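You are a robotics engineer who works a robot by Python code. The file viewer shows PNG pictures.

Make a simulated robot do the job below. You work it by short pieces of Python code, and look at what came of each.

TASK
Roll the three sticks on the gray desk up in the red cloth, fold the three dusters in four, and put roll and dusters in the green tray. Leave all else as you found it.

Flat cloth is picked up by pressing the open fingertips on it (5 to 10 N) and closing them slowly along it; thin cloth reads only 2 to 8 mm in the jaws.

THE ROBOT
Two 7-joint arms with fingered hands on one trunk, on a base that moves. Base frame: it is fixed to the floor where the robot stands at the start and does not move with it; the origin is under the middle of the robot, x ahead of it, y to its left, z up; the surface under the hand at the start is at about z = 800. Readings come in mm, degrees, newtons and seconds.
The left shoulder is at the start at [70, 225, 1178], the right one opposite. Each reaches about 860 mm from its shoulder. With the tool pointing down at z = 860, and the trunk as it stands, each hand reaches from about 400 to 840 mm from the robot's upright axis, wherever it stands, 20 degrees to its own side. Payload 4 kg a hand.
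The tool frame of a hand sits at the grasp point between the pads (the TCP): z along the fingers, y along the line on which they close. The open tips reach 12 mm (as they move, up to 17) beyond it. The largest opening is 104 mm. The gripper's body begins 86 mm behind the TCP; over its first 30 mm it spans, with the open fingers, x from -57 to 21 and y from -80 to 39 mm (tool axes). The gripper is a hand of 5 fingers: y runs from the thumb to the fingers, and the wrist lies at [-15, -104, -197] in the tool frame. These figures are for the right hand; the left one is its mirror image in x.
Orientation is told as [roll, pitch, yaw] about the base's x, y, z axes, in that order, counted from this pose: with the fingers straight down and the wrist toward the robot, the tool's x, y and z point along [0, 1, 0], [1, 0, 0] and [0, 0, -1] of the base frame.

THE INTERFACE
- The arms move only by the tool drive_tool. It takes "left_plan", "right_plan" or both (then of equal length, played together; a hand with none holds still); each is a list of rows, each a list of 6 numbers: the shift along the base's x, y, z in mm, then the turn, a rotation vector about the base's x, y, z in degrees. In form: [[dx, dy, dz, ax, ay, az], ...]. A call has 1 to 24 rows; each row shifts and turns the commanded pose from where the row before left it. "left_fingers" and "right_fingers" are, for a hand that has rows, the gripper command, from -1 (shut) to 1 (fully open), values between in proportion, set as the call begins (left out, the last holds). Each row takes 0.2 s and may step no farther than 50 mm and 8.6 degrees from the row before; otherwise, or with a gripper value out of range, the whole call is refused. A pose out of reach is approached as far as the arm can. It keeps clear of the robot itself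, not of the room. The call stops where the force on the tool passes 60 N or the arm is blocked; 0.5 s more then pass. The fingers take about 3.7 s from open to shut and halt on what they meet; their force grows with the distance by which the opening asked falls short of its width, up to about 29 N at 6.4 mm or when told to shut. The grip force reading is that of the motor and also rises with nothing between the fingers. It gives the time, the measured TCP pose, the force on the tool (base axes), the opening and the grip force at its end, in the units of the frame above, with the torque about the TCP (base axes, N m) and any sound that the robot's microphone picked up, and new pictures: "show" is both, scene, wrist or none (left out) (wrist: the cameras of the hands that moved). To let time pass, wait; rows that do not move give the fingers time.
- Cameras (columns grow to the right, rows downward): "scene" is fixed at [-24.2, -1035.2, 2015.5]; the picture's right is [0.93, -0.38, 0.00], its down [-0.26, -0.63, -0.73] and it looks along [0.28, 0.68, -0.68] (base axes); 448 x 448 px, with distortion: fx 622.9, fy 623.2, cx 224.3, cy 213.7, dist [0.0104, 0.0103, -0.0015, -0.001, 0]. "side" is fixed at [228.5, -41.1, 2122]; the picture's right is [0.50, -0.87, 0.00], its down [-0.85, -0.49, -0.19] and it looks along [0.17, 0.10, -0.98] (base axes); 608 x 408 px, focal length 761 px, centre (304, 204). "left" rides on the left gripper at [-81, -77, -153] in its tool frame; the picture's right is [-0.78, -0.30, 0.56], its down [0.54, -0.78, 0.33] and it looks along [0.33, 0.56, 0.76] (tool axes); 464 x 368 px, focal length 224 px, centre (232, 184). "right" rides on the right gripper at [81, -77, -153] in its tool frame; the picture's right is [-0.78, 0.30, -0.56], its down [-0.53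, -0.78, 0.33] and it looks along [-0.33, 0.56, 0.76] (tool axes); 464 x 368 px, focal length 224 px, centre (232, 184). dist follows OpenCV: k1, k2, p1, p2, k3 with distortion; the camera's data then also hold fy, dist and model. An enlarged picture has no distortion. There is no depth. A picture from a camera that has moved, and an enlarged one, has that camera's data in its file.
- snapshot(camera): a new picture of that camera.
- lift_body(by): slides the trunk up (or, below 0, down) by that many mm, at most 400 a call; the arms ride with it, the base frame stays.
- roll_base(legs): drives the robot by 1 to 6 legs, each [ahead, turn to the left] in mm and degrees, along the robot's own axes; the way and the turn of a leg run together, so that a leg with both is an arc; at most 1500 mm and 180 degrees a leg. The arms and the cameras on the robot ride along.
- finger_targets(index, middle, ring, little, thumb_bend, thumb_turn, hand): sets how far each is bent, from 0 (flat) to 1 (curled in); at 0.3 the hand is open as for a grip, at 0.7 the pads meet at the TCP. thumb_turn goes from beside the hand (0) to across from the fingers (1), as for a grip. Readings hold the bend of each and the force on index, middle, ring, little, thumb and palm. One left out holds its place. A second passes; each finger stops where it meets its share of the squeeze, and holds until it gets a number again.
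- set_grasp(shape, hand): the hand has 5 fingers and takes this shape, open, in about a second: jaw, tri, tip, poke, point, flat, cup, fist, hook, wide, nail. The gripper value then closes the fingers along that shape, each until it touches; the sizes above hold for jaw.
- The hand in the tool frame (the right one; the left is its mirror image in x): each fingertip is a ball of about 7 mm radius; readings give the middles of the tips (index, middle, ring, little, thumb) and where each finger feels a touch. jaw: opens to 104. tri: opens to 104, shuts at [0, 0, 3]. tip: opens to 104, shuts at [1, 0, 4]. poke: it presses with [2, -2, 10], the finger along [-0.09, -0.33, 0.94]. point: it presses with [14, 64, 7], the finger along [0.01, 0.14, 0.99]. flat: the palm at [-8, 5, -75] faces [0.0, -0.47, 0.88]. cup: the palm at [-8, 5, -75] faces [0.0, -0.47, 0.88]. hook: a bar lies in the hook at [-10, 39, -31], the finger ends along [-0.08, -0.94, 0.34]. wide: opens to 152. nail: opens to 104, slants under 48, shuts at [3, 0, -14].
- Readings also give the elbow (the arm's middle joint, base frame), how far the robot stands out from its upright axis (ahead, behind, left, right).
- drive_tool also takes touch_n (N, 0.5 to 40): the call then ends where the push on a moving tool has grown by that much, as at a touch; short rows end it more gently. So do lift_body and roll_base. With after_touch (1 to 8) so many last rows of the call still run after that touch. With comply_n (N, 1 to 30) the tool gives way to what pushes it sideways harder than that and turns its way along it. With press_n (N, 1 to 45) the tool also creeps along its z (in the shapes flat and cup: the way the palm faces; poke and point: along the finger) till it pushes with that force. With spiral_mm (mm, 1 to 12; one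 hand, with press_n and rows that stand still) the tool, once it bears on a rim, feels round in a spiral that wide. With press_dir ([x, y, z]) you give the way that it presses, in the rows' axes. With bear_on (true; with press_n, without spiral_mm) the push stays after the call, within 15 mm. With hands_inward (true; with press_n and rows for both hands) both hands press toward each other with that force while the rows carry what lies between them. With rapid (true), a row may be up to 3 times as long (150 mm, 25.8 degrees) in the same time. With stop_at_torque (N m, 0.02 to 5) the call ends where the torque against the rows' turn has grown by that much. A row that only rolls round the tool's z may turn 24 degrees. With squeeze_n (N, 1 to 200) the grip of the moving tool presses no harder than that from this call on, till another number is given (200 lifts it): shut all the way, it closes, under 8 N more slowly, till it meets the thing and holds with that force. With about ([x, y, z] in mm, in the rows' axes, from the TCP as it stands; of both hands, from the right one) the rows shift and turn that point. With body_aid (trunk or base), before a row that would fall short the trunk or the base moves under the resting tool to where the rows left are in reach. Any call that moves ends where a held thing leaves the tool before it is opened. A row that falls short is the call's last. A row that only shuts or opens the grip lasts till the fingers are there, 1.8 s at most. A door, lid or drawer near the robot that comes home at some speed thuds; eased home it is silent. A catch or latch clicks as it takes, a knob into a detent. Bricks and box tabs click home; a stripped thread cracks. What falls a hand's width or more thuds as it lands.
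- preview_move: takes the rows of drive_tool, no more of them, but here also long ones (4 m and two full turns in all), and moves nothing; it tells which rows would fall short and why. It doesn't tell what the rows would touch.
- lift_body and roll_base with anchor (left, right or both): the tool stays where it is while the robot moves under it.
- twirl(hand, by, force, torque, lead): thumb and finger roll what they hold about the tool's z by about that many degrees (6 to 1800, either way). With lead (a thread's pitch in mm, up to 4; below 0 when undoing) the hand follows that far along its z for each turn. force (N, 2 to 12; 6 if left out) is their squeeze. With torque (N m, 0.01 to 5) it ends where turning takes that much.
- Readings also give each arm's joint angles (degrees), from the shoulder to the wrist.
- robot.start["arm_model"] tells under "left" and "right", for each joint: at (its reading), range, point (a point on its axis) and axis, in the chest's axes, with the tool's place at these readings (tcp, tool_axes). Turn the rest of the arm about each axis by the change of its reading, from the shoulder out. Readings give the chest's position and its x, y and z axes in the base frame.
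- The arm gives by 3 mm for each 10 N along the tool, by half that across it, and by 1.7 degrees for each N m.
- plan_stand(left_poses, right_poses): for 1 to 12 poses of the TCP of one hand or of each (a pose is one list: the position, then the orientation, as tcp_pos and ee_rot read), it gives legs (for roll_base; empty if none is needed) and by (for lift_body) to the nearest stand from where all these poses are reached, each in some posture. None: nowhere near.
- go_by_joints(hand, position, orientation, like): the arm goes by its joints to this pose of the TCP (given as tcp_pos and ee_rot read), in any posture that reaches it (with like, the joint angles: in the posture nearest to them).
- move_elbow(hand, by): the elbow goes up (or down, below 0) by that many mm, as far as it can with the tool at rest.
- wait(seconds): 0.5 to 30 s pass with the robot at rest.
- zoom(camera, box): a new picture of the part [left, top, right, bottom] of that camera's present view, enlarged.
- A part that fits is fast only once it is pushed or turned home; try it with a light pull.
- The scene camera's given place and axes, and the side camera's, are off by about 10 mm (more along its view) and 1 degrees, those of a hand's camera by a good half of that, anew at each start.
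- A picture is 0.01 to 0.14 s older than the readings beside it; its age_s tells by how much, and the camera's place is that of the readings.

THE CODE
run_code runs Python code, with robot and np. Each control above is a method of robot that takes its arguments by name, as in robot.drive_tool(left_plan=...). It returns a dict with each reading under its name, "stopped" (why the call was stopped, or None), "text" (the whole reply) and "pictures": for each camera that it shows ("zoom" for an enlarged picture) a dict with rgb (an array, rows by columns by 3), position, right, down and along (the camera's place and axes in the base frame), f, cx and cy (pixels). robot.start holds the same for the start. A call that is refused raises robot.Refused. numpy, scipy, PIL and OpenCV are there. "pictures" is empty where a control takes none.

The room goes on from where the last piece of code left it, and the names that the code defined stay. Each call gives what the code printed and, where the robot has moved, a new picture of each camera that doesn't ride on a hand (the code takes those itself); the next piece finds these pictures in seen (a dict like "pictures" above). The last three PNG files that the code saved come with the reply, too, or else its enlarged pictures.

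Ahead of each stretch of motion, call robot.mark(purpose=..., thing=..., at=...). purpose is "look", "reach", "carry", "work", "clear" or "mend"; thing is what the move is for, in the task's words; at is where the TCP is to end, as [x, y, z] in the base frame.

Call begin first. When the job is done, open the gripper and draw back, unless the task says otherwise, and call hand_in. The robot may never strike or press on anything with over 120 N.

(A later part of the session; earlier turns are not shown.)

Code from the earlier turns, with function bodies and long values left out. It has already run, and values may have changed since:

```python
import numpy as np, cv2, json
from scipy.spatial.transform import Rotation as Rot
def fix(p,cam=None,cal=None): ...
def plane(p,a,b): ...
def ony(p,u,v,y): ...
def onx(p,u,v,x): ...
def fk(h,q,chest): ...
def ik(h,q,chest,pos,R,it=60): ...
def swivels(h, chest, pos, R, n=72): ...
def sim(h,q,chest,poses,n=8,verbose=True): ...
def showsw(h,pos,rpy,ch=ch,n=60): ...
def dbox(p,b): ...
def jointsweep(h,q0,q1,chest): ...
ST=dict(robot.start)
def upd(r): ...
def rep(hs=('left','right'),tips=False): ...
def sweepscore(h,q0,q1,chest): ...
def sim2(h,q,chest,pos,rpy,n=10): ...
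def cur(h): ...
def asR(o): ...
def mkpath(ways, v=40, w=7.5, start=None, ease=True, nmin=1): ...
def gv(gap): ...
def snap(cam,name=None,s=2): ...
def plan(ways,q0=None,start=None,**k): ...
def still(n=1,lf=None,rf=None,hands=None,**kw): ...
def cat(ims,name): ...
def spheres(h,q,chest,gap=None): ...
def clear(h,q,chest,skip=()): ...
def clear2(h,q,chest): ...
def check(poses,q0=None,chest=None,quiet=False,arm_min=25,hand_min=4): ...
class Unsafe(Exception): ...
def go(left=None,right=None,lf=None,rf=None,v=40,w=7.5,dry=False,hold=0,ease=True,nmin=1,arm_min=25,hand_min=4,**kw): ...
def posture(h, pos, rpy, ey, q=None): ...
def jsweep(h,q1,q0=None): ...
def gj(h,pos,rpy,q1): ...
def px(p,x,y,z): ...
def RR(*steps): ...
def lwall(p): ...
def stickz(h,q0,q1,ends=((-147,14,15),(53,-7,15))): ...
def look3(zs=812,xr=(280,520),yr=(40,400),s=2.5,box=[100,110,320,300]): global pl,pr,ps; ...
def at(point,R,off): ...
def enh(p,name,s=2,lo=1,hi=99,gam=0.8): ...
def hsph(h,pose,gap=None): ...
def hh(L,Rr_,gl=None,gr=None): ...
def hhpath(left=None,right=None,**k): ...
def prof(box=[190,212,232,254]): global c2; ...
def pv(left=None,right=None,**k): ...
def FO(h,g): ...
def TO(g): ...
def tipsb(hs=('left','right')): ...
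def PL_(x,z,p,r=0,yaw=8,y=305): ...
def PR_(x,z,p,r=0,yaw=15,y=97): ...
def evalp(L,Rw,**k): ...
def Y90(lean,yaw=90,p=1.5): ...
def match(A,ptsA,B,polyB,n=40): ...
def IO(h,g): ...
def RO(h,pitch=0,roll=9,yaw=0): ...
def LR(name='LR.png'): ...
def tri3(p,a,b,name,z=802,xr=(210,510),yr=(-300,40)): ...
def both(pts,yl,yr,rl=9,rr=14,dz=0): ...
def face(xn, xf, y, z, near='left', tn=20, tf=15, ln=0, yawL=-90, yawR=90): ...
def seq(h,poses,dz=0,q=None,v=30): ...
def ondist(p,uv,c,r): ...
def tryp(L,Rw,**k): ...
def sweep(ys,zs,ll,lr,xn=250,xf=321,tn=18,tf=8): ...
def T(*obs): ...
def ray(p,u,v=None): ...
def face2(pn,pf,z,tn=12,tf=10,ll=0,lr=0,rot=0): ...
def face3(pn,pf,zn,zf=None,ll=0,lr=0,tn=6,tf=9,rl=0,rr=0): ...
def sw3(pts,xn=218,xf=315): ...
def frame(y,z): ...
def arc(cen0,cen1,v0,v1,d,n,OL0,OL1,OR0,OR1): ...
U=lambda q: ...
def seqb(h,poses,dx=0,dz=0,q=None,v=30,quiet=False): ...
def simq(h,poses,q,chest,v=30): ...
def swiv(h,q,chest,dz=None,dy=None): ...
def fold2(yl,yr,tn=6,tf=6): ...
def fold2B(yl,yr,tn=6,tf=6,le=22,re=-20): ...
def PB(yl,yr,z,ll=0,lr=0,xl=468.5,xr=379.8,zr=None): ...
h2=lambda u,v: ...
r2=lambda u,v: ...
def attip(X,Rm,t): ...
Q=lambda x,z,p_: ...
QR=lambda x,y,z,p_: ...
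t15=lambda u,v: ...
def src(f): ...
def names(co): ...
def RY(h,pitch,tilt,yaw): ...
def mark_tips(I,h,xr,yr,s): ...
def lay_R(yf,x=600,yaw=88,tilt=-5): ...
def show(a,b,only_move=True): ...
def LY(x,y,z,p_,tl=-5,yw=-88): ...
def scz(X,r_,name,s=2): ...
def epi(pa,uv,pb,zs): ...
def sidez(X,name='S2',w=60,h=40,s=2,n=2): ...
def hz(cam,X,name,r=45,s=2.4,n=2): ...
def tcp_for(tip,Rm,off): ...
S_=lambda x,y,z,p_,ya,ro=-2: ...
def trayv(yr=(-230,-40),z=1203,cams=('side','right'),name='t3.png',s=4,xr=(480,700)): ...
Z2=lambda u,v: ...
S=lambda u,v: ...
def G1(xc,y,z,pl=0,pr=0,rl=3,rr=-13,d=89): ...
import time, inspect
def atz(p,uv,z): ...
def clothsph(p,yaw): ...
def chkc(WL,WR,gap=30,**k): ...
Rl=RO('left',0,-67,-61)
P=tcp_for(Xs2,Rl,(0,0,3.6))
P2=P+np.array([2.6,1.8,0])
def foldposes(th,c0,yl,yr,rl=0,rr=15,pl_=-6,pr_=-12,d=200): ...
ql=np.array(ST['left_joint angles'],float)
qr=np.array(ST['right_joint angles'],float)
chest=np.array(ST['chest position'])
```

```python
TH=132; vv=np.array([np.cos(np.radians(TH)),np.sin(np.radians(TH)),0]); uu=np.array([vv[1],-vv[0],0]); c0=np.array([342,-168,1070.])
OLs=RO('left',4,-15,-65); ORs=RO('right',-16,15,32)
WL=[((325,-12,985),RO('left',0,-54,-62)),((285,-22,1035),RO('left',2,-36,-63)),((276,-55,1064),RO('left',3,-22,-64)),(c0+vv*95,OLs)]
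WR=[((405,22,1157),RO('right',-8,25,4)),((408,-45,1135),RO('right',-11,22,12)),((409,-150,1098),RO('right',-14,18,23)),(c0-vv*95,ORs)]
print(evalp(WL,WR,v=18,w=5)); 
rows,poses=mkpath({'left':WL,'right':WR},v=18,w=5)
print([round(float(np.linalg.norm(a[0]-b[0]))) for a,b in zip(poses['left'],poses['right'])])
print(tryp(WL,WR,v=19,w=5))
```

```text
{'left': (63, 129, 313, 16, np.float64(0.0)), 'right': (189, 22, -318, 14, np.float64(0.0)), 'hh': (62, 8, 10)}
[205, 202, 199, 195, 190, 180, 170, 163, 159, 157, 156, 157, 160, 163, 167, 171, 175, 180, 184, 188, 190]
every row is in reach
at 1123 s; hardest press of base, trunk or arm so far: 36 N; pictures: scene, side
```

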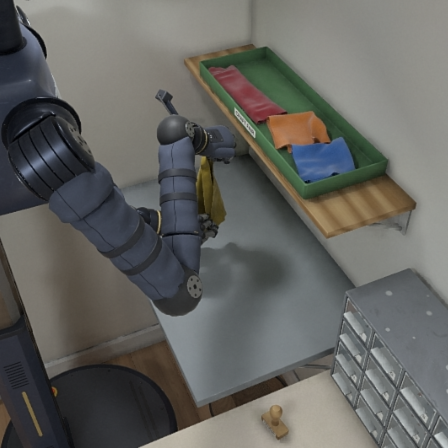

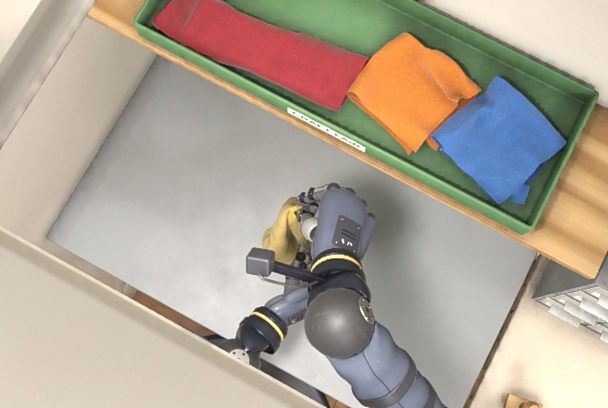

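```python
robot.mark(purpose='work',thing='yellow duster (spread it)',at=c0.round(0).tolist())
r=go(WL,WR,v=18,w=5)
time.sleep(2.5)
rep()
a,b=LR(); C=scz((342,-168,960),70,'C',s=2); S2=sidez((342,-168,1000),w=100,h=67,s=2,n=1)
a,b=LR()
```

```text
t 1128.0 stopped None chest [-36.2, -0.4, 1440.5]
left [278.4, -97.7, 1069.8] [15.1, 4.3, -64.8] F [0.3, 0.6, -1.5] gap 0.0 grip 14.4 ff [0.0, 0.0, 0.1, 0.0, 0.1, 0.0] 
   q [10.1, 1.5, -61.8, 120.5, -2.1, -90.3, -6.8] elbow [101.0, 216.0, 1117.0] clear 152 ('upper', 'lwall')
right [405.4, -239.4, 1070.3] [15.3, -15.8, 31.9] F [0.8, 1.5, 2.6] gap 0.0 grip 15.4 ff [0.0, 0.0, 0.0, 0.1, 0.0, 0.0] 
   q [31.1, 76.2, -66.3, 113.4, 90.9, -11.5, -12.8] elbow [90.0, -541.0, 1362.0] clear 29 ('hand8', 'shelf')
C (448, 448, 3) 1992.7 228.0 8.5
at 1128 s; hardest press of base, trunk or arm so far: 36 N; pictures: scene, side, C_e.png, S2_e.png, LR.png
```

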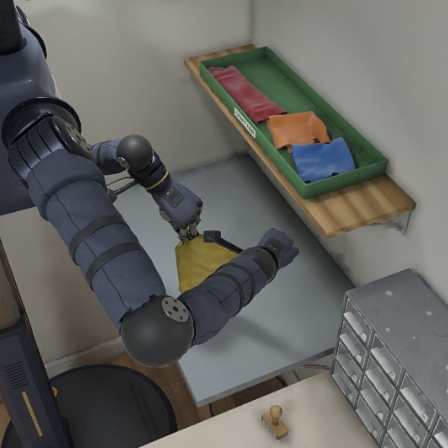

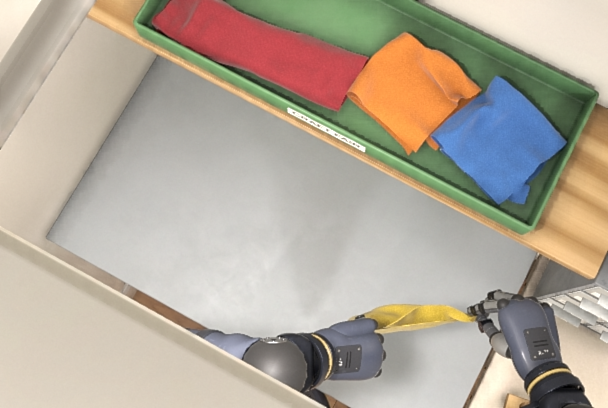

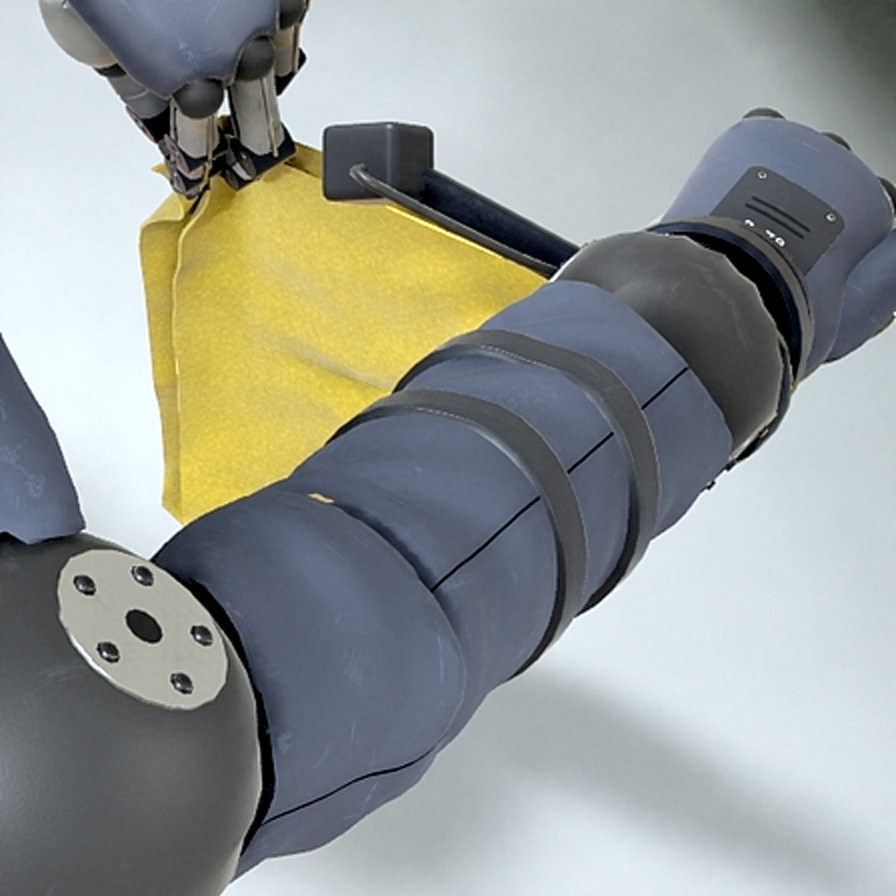

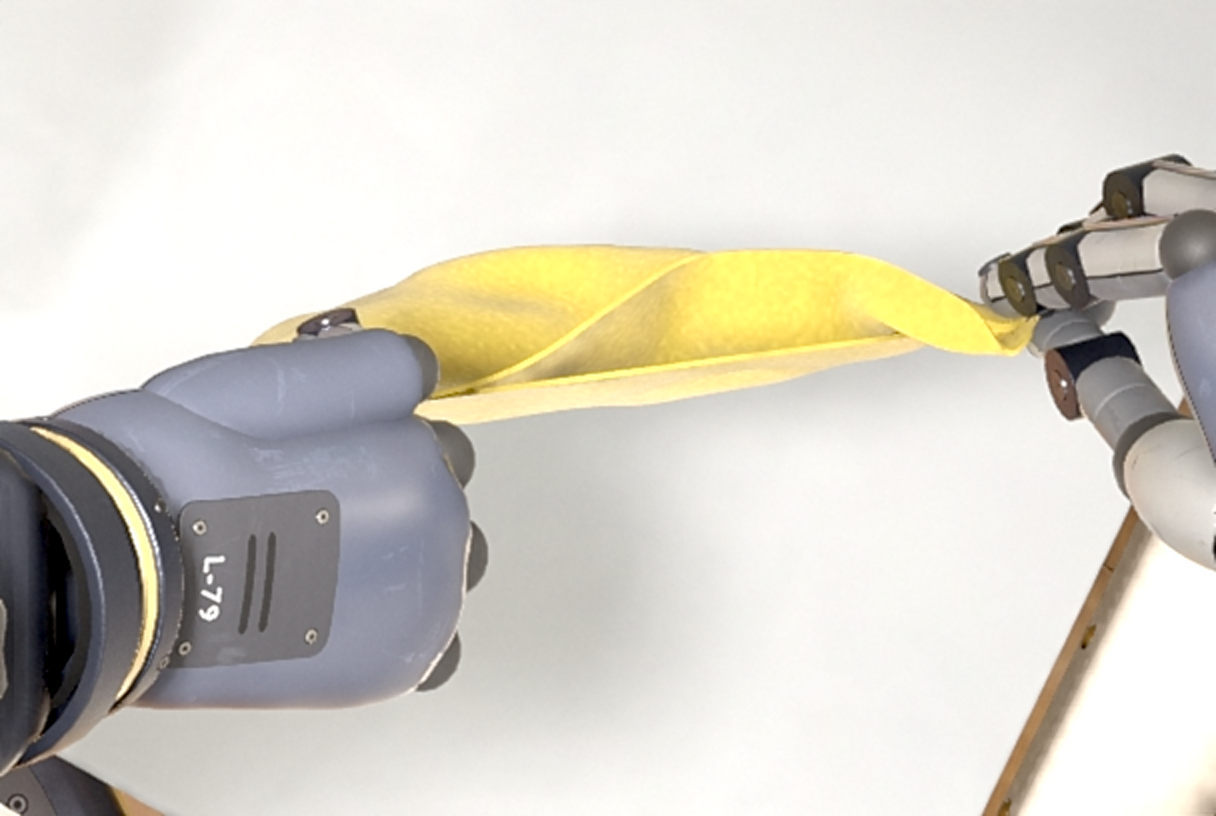

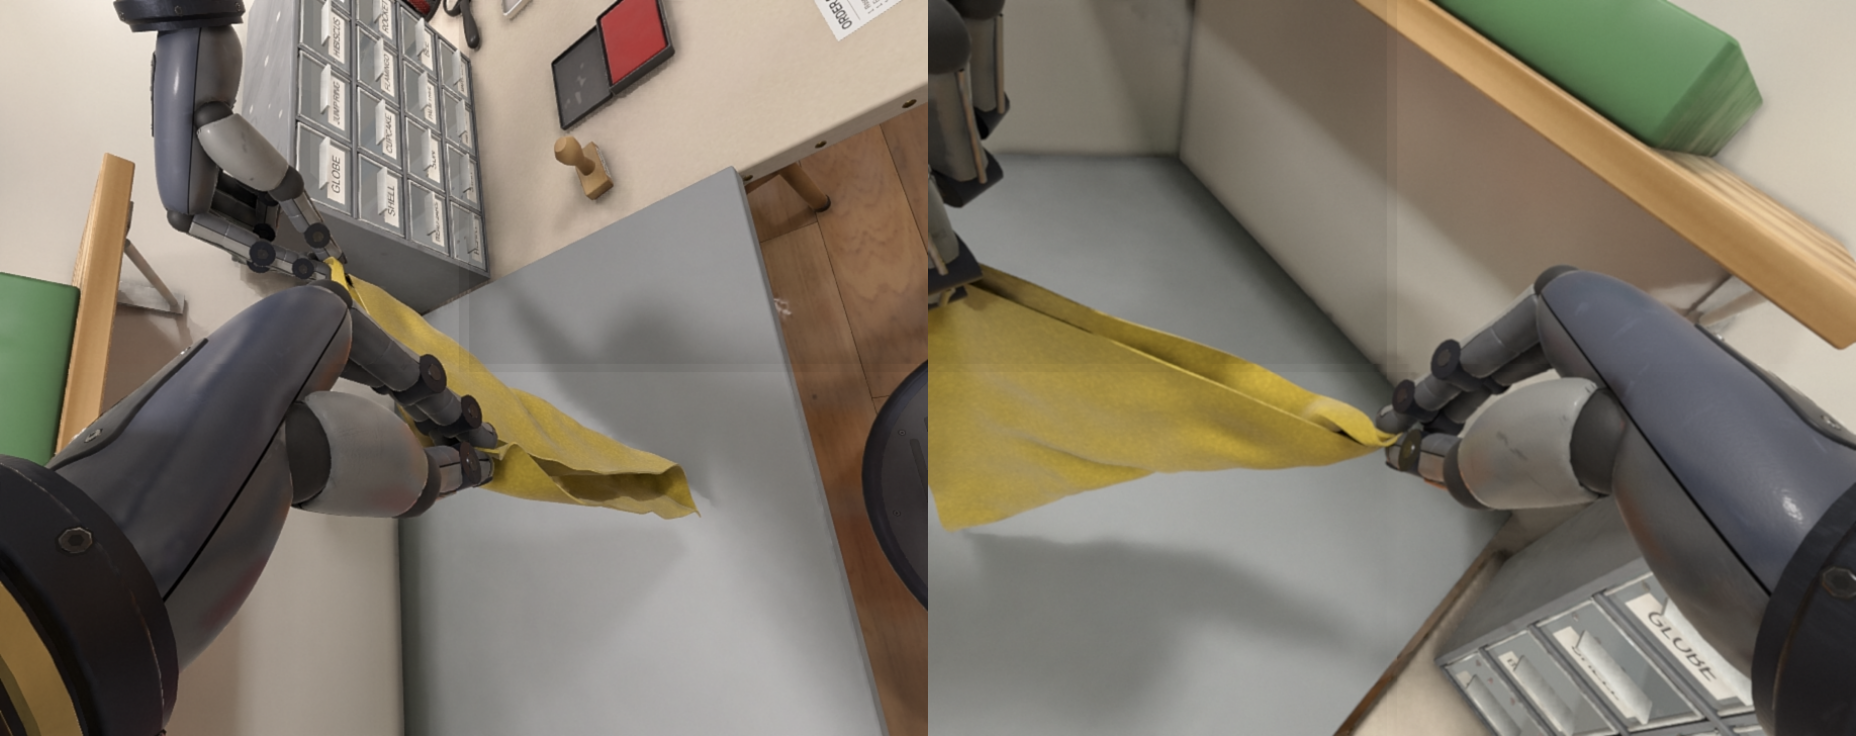

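```python
pl,_=cur('left'); pr,_=cur('right')
zl=hz('left',np.array(pl)+[0,0,-15],'zl',r=40,s=2.2,n=2)
zr=hz('right',(335,-160,1060),'zr',r=95,s=2.6,n=1)
C=scz(np.array(pl)+[5,-5,-10],22,'C',s=2)
```

```text
C (448, 448, 3) 6336.3 613.7 -23.2
at 1128 s; hardest press of base, trunk or arm so far: 36 N; pictures: zr_e.png, C.png, C_e.png
```

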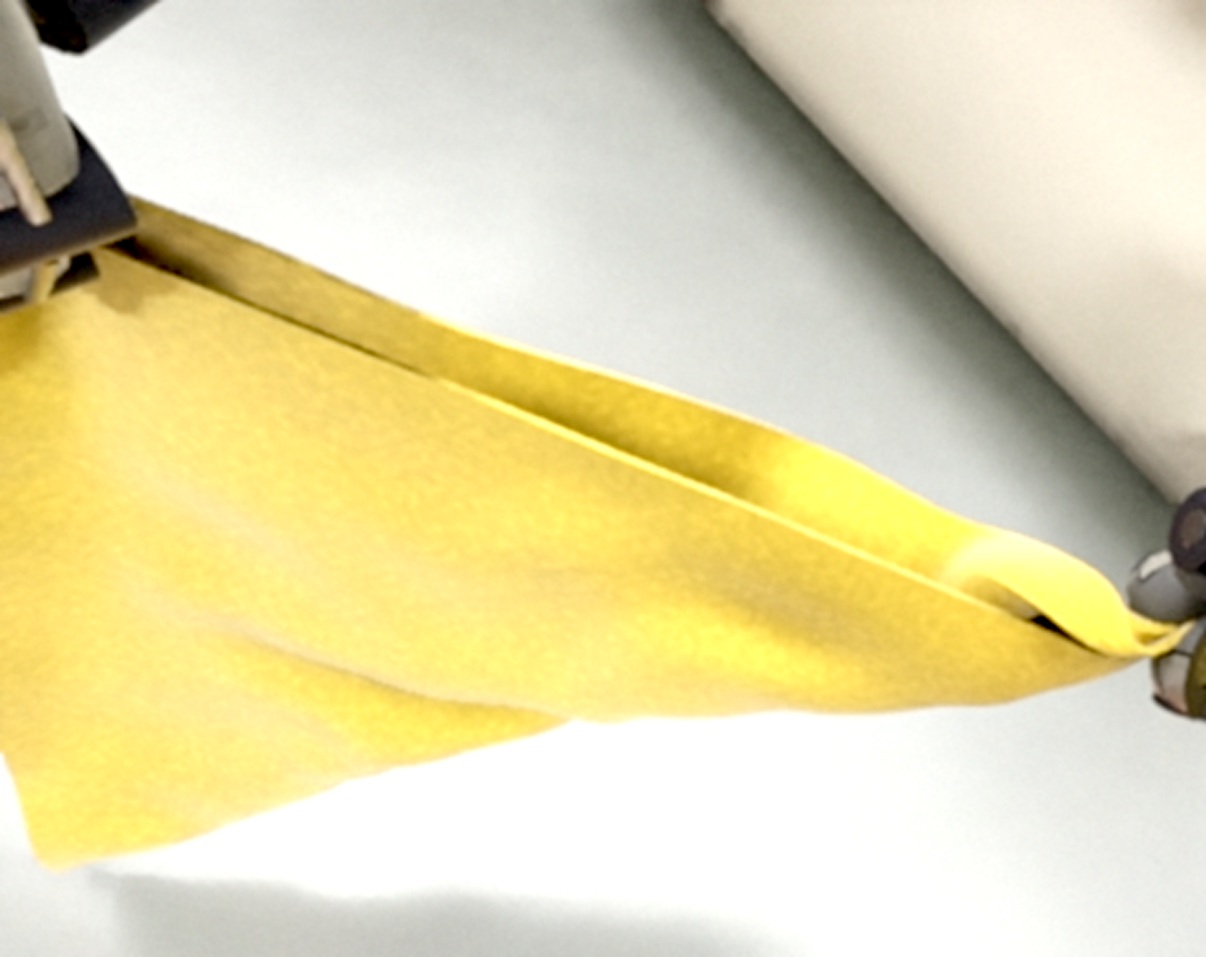

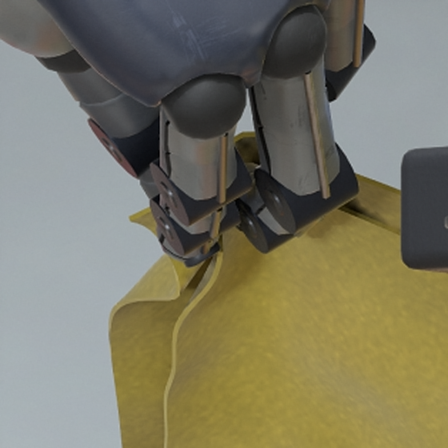

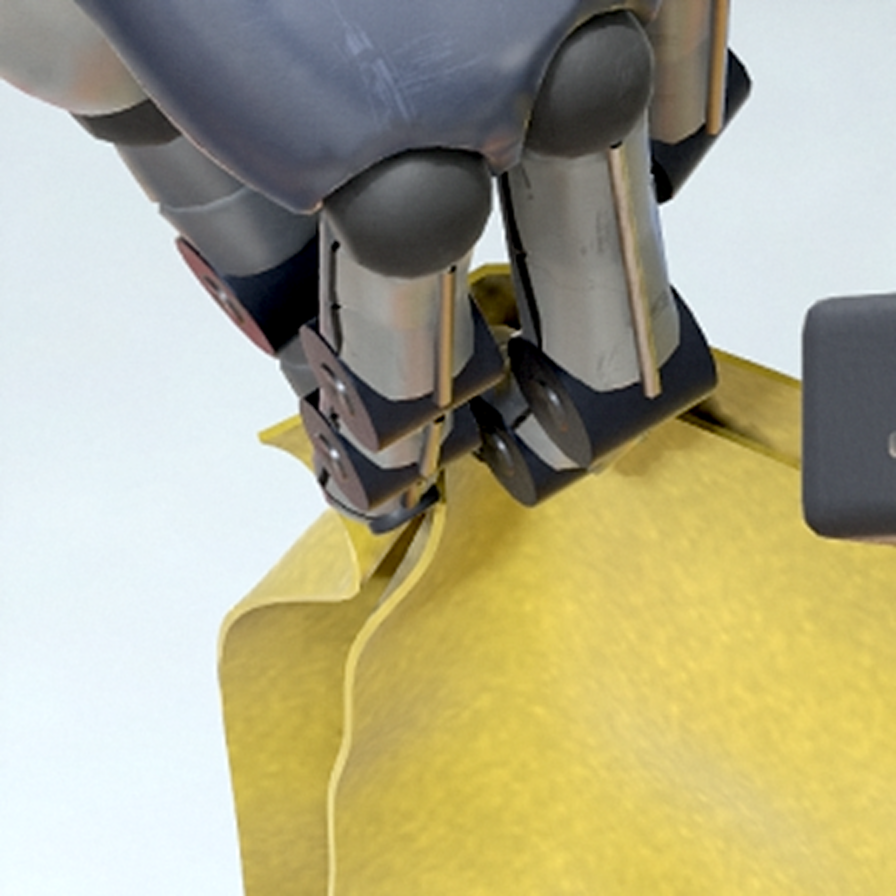

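```python
rep(('left',),True)
robot.mark(purpose='mend',thing='yellow duster (let the extra corner drop)',at=np.round(cur('left')[0]).tolist())
r=upd(robot.finger_targets(middle=0.60,hand='left'))
time.sleep(2.0)
rep(('left',),True)
C=scz((330,-150,980),62,'C',s=2)
a,b=LR()
```

```text
t 1128.0 stopped None chest [-36.2, -0.4, 1440.5]
left [278.4, -97.7, 1069.8] [15.1, 4.3, -64.8] F [0.3, 0.6, -1.5] gap 0.0 grip 14.4 ff [0.0, 0.0, 0.1, 0.0, 0.1, 0.0] 
   q [10.1, 1.5, -61.8, 120.5, -2.1, -90.3, -6.8] elbow [101.0, 216.0, 1117.0] clear 152 ('upper', 'lwall')
   tips [[-8.0, 0.9, 4.0], [6.7, 4.3, 5.0], [25.4, -4.7, -65.4], [37.2, -5.9, -70.4], [-1.0, -8.0, 4.4]] bend [0.71, 0.7, 1.0, 1.0, 0.7, 1.0]
t 1129.7 stopped None chest [-36.3, -0.3, 1440.5]
left [278.3, -97.8, 1070.7] [15.1, 4.2, -64.8] F [0.2, 0.7, -1.7] gap 0.0 grip 0.1 ff [0.0, 0.0, 0.1, 0.1, 0.0, 0.0] 
   q [10.1, 1.4, -61.8, 120.6, -2.2, -90.4, -6.8] elbow [101.0, 216.0, 1117.0] clear 152 ('upper', 'lwall')
   tips [[-8.9, 3.9, 4.3], [10.3, 20.3, 4.7], [25.4, -4.7, -65.4], [37.2, -5.9, -70.4], [0.7, -1.0, 2.7]] bend [0.7, 0.6, 1.0, 1.0, 0.7, 1.0]
C (448, 448, 3) 2249.8 257.3 16.9
at 1135 s; hardest press of base, trunk or arm so far: 36 N; pictures: scene, side, C.png, C_e.png, LR.png
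```

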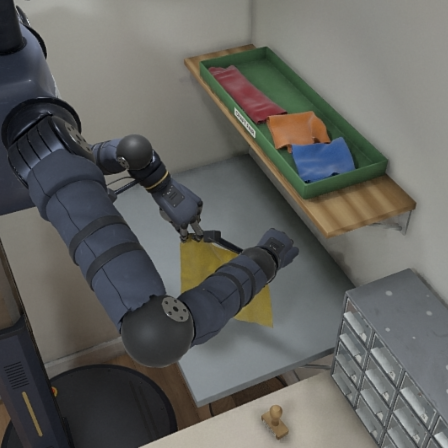

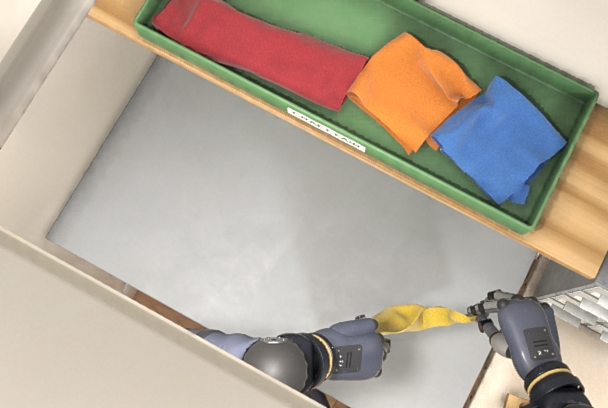

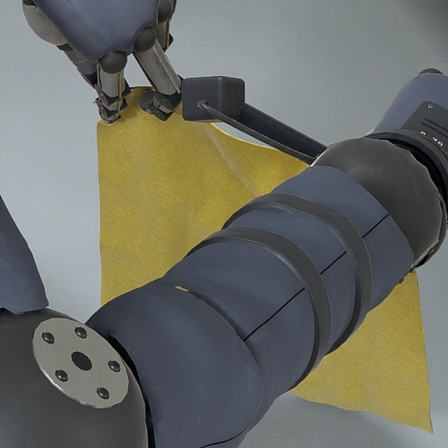

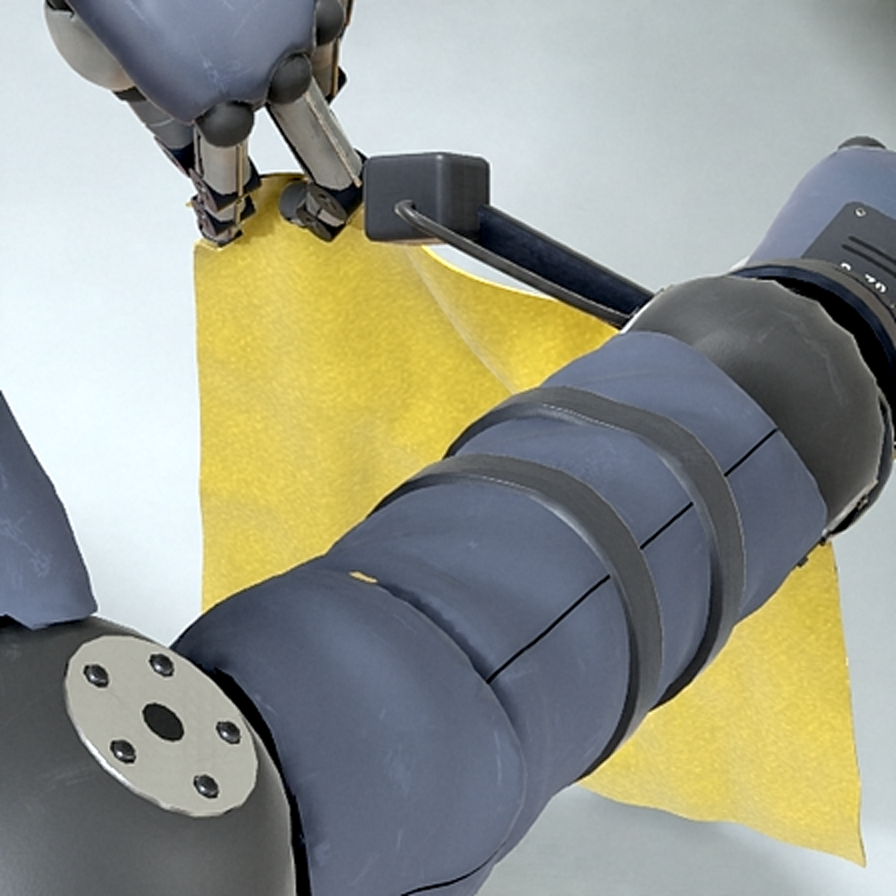

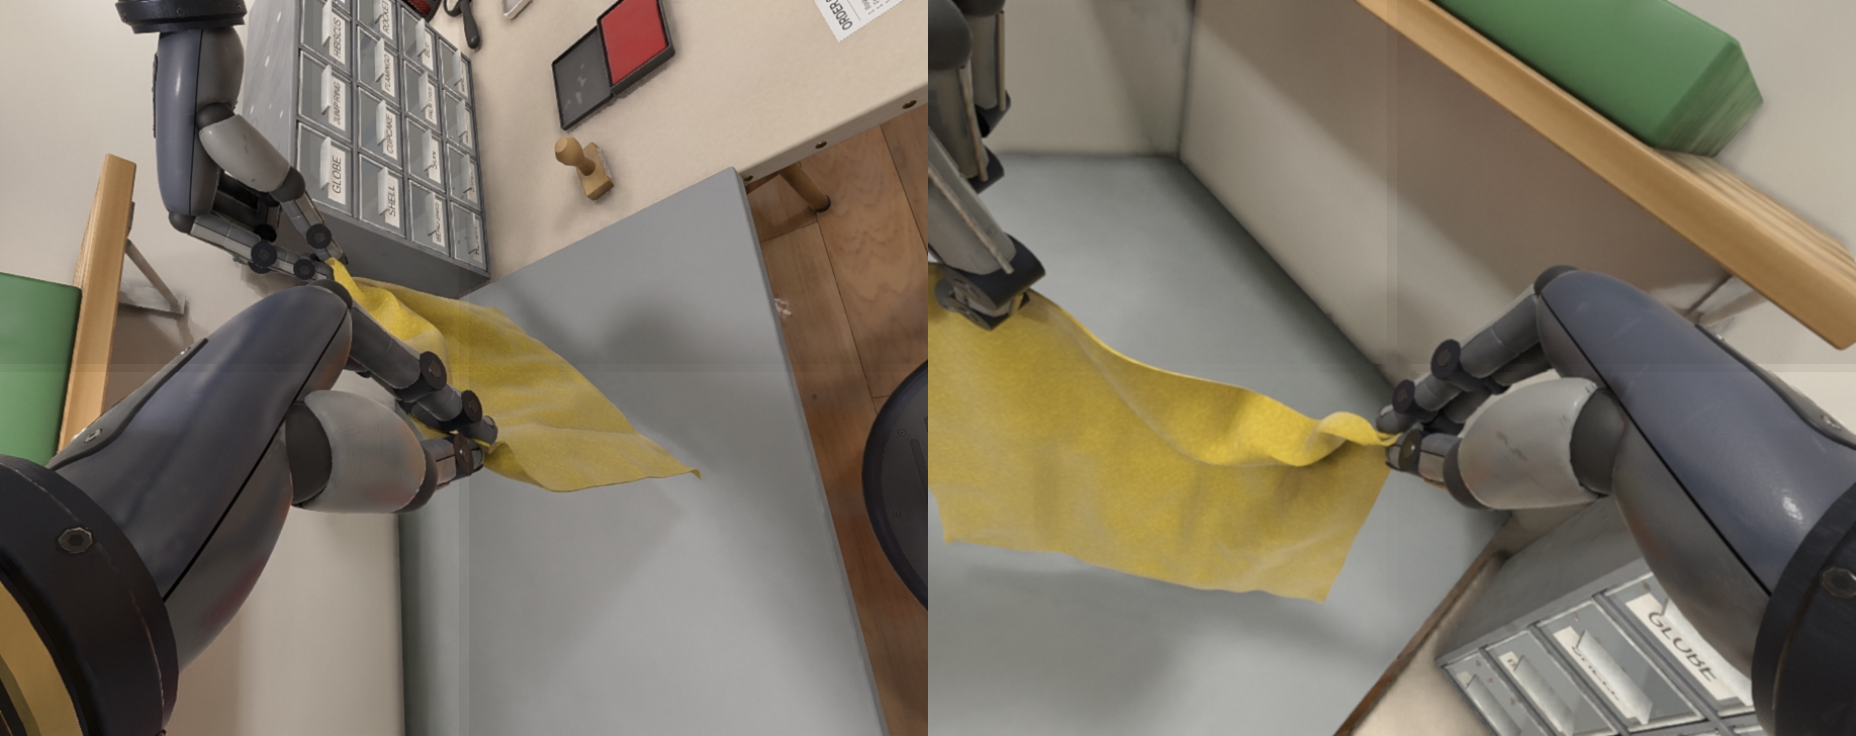

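```python
r=upd(robot.finger_targets(middle=0.76,hand='left'))
time.sleep(0.5)
rep(('left',),True)
pl,_=cur('left')
zl=hz('left',np.array(pl)+[0,0,-15],'zl',r=40,s=2.2,n=2)
C=scz(np.array(pl)+[5,-5,-10],22,'C',s=2)
```

```text
t 1136.5 stopped None chest [-36.3, -0.3, 1440.5]
left [278.3, -97.8, 1070.7] [15.1, 4.2, -64.8] F [0.2, 0.7, -1.8] gap 0.0 grip 0.1 ff [0.0, 0.1, 0.0, 0.1, 0.0, 0.0] 
   q [10.1, 1.5, -61.8, 120.6, -2.2, -90.4, -6.8] elbow [101.0, 216.0, 1117.0] clear 152 ('upper', 'lwall')
   tips [[-9.5, 3.6, 5.4], [10.5, 9.1, 1.8], [25.4, -4.7, -65.4], [37.2, -5.9, -70.4], [0.7, -1.0, 2.7]] bend [0.69, 0.7, 1.0, 1.0, 0.7, 1.0]
C (448, 448, 3) 6336.3 613.7 -23.2
at 1139 s; hardest press of base, trunk or arm so far: 36 N; pictures: scene, side, zl_e.png, C.png, C_e.png
```

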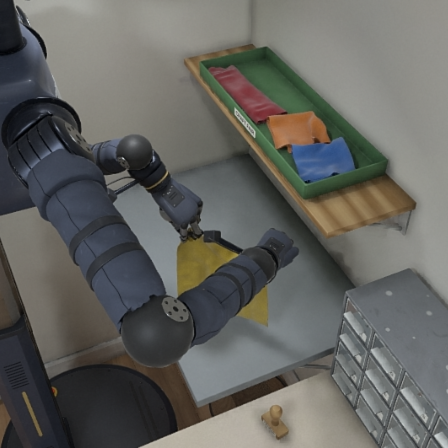

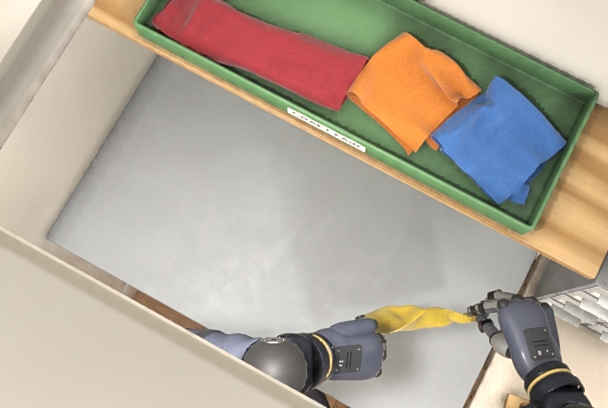

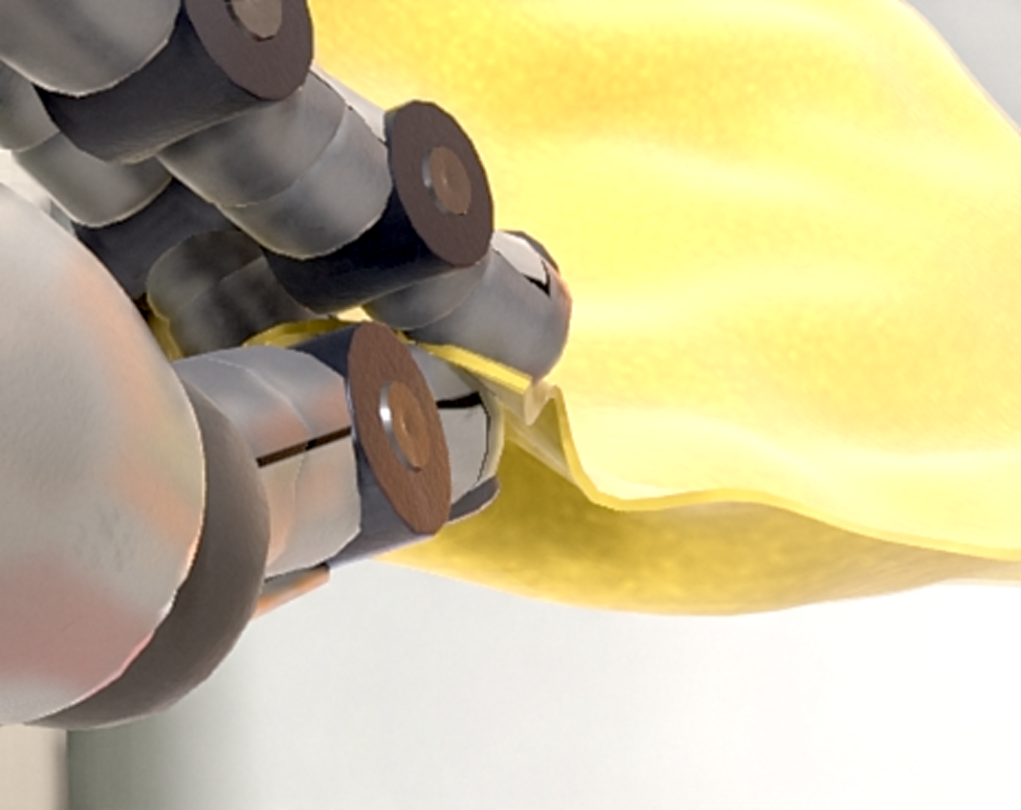

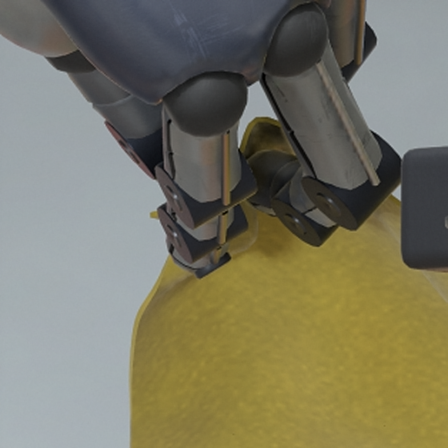

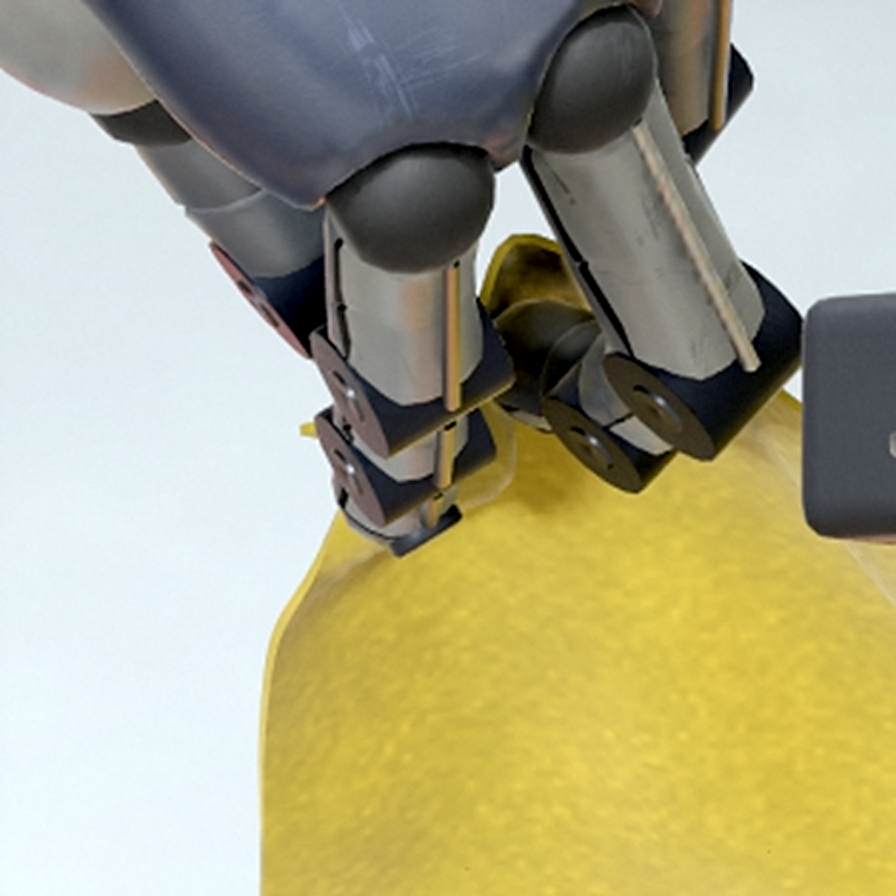

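```python
a,b=LR()
zl=hz('left',(340,-170,835),'zl',r=75,s=2.2,n=2)
zr=hz('right',(340,-170,835),'zr',r=115,s=2.6,n=2)
C=scz((400,-240,840),25,'C',s=1.5)
import PIL.Image as Im
A_=Im.open('zl_e.png');B_=Im.open('zr_e.png');C_=Im.open('C_e.png'); print(A_.size,B_.size,C_.size)
A_.save('zl_e.png');B_.save('zr_e.png');C_.save('C_e.png')
```

```text
C (448, 448, 3) 5569.5 -86.7 -806.9
(1021, 810) (1206, 957) (672, 672)
at 1139 s; hardest press of base, trunk or arm so far: 36 N; pictures: zl_e.png, zr_e.png, C_e.png
```

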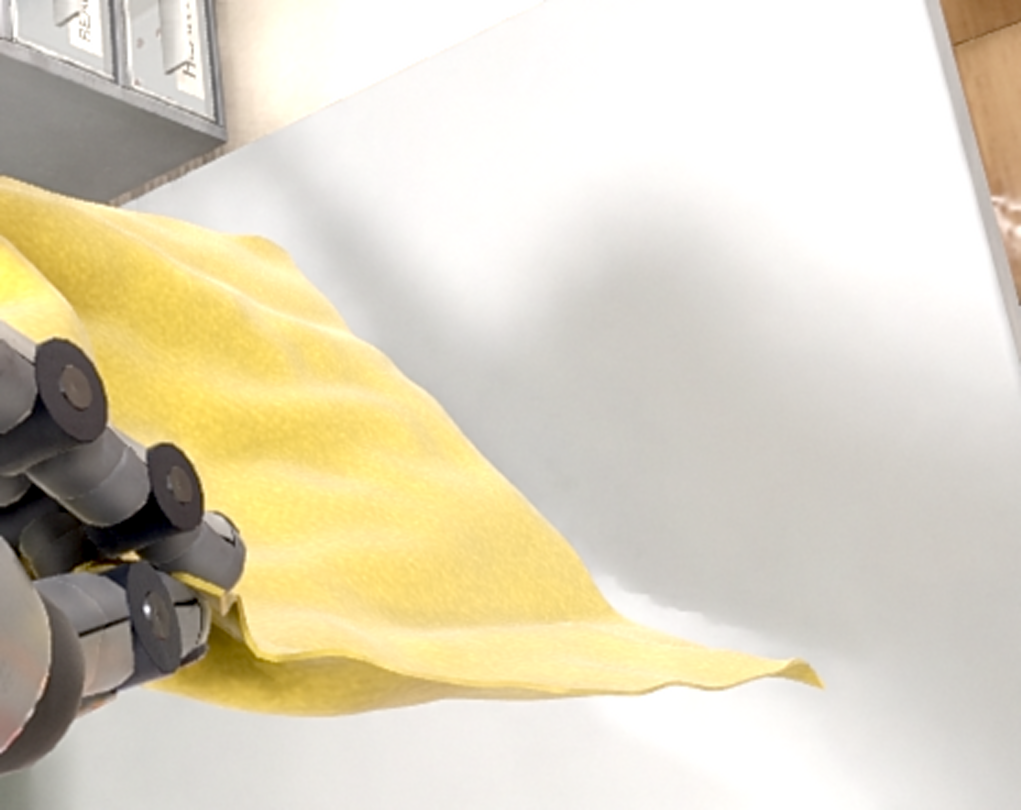

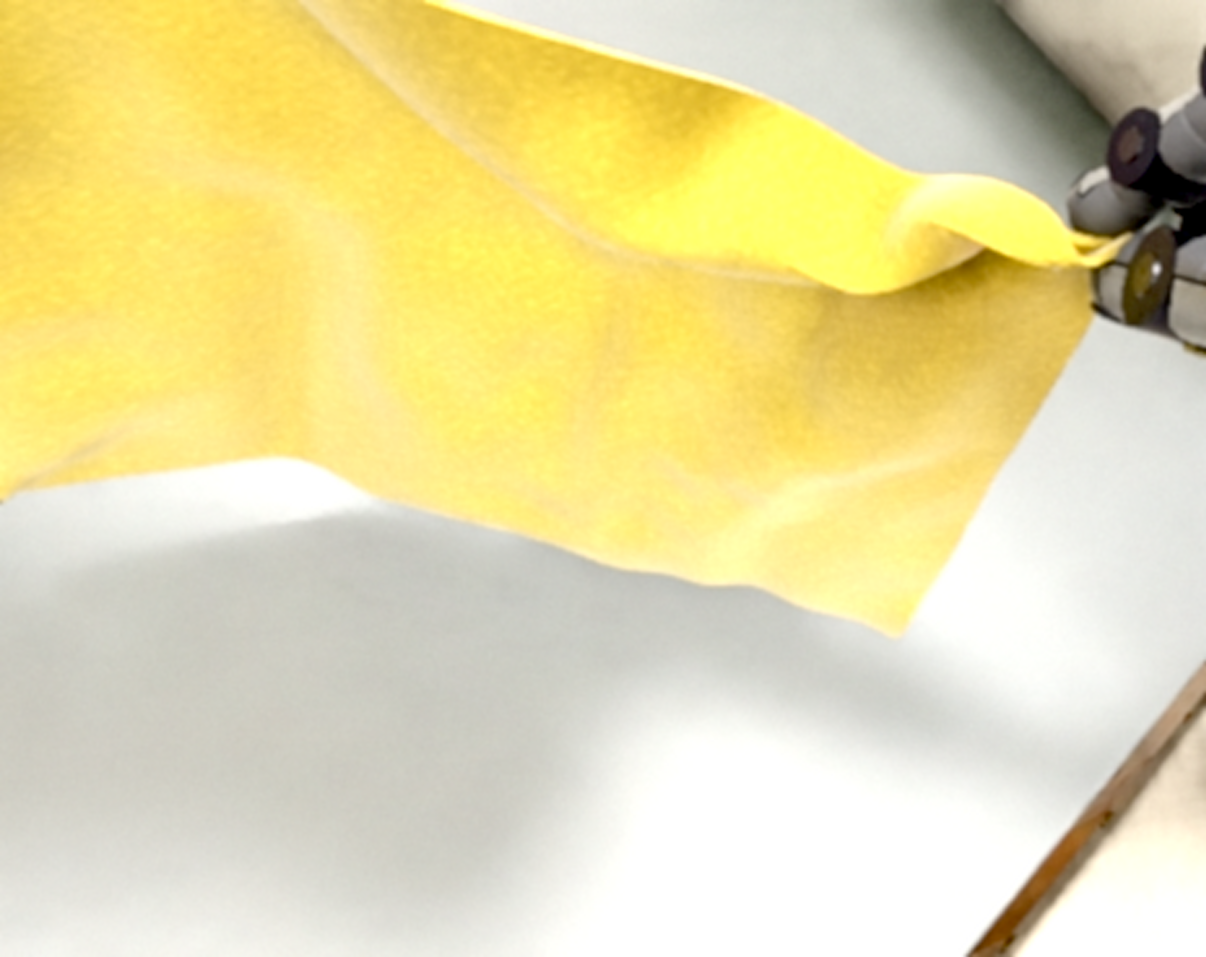

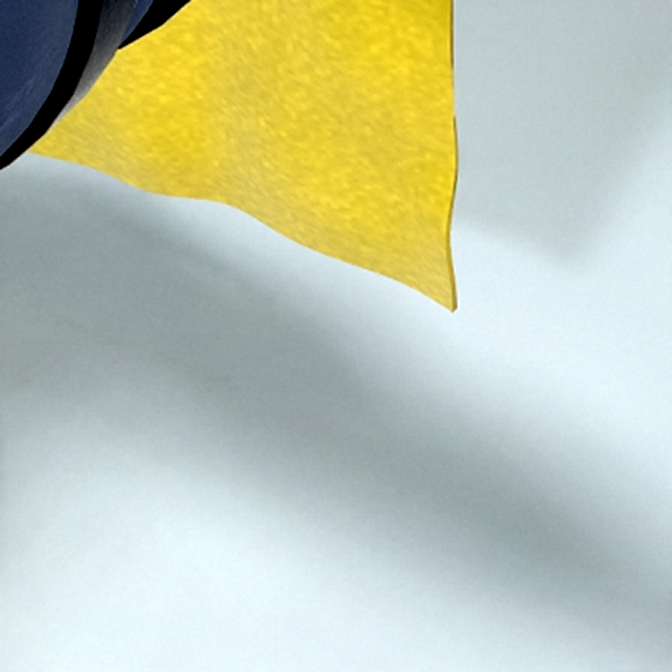

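```python
Bc=T((zr,(901/2.6,636/2.6)),(C,(454/1.5,311/1.5)),(zl,(266/2.2,236/2.2))); print('B',Bc, T((zr,(901/2.6,636/2.6)),(C,(454/1.5,311/1.5))))
Dc=T((zr,(2/2.6,503/2.6)),(zl,(823/2.2,687/2.2))); print('D',Dc)
print(np.linalg.norm(Bc[0]-Dc[0]))
for X in (Bc[0],Dc[0],cur('left')[0],cur('right')[0]): X=np.array(X); print('u',round((X-c0)@uu,1),'v',round((X-c0)@vv,1),'z',X[2])
S2=sidez((342,-168,1060),w=80,h=54,s=2,n=2)
zr2=hz('right',(335,-160,1060),'zr2',r=115,s=2.6,n=1)
```

```text
B (array([ 417.3, -250.7,  858.3]), [2.5, 2.9, 2.5]) (array([ 419.3, -247.8,  850.1]), [1.1, 1.1])
D (array([255.8, -74.8, 843.3]), [0.1, 0.1])
239.265668243482
u 0.6 v -111.8 z 858.3
u -1.7 v 126.9 z 843.3
u -0.4 v 94.8 z 1070.7
u -0.6 v -95.1 z 1070.4
at 1139 s; hardest press of base, trunk or arm so far: 36 N; pictures: S2_e.png, zr2_e.png
```

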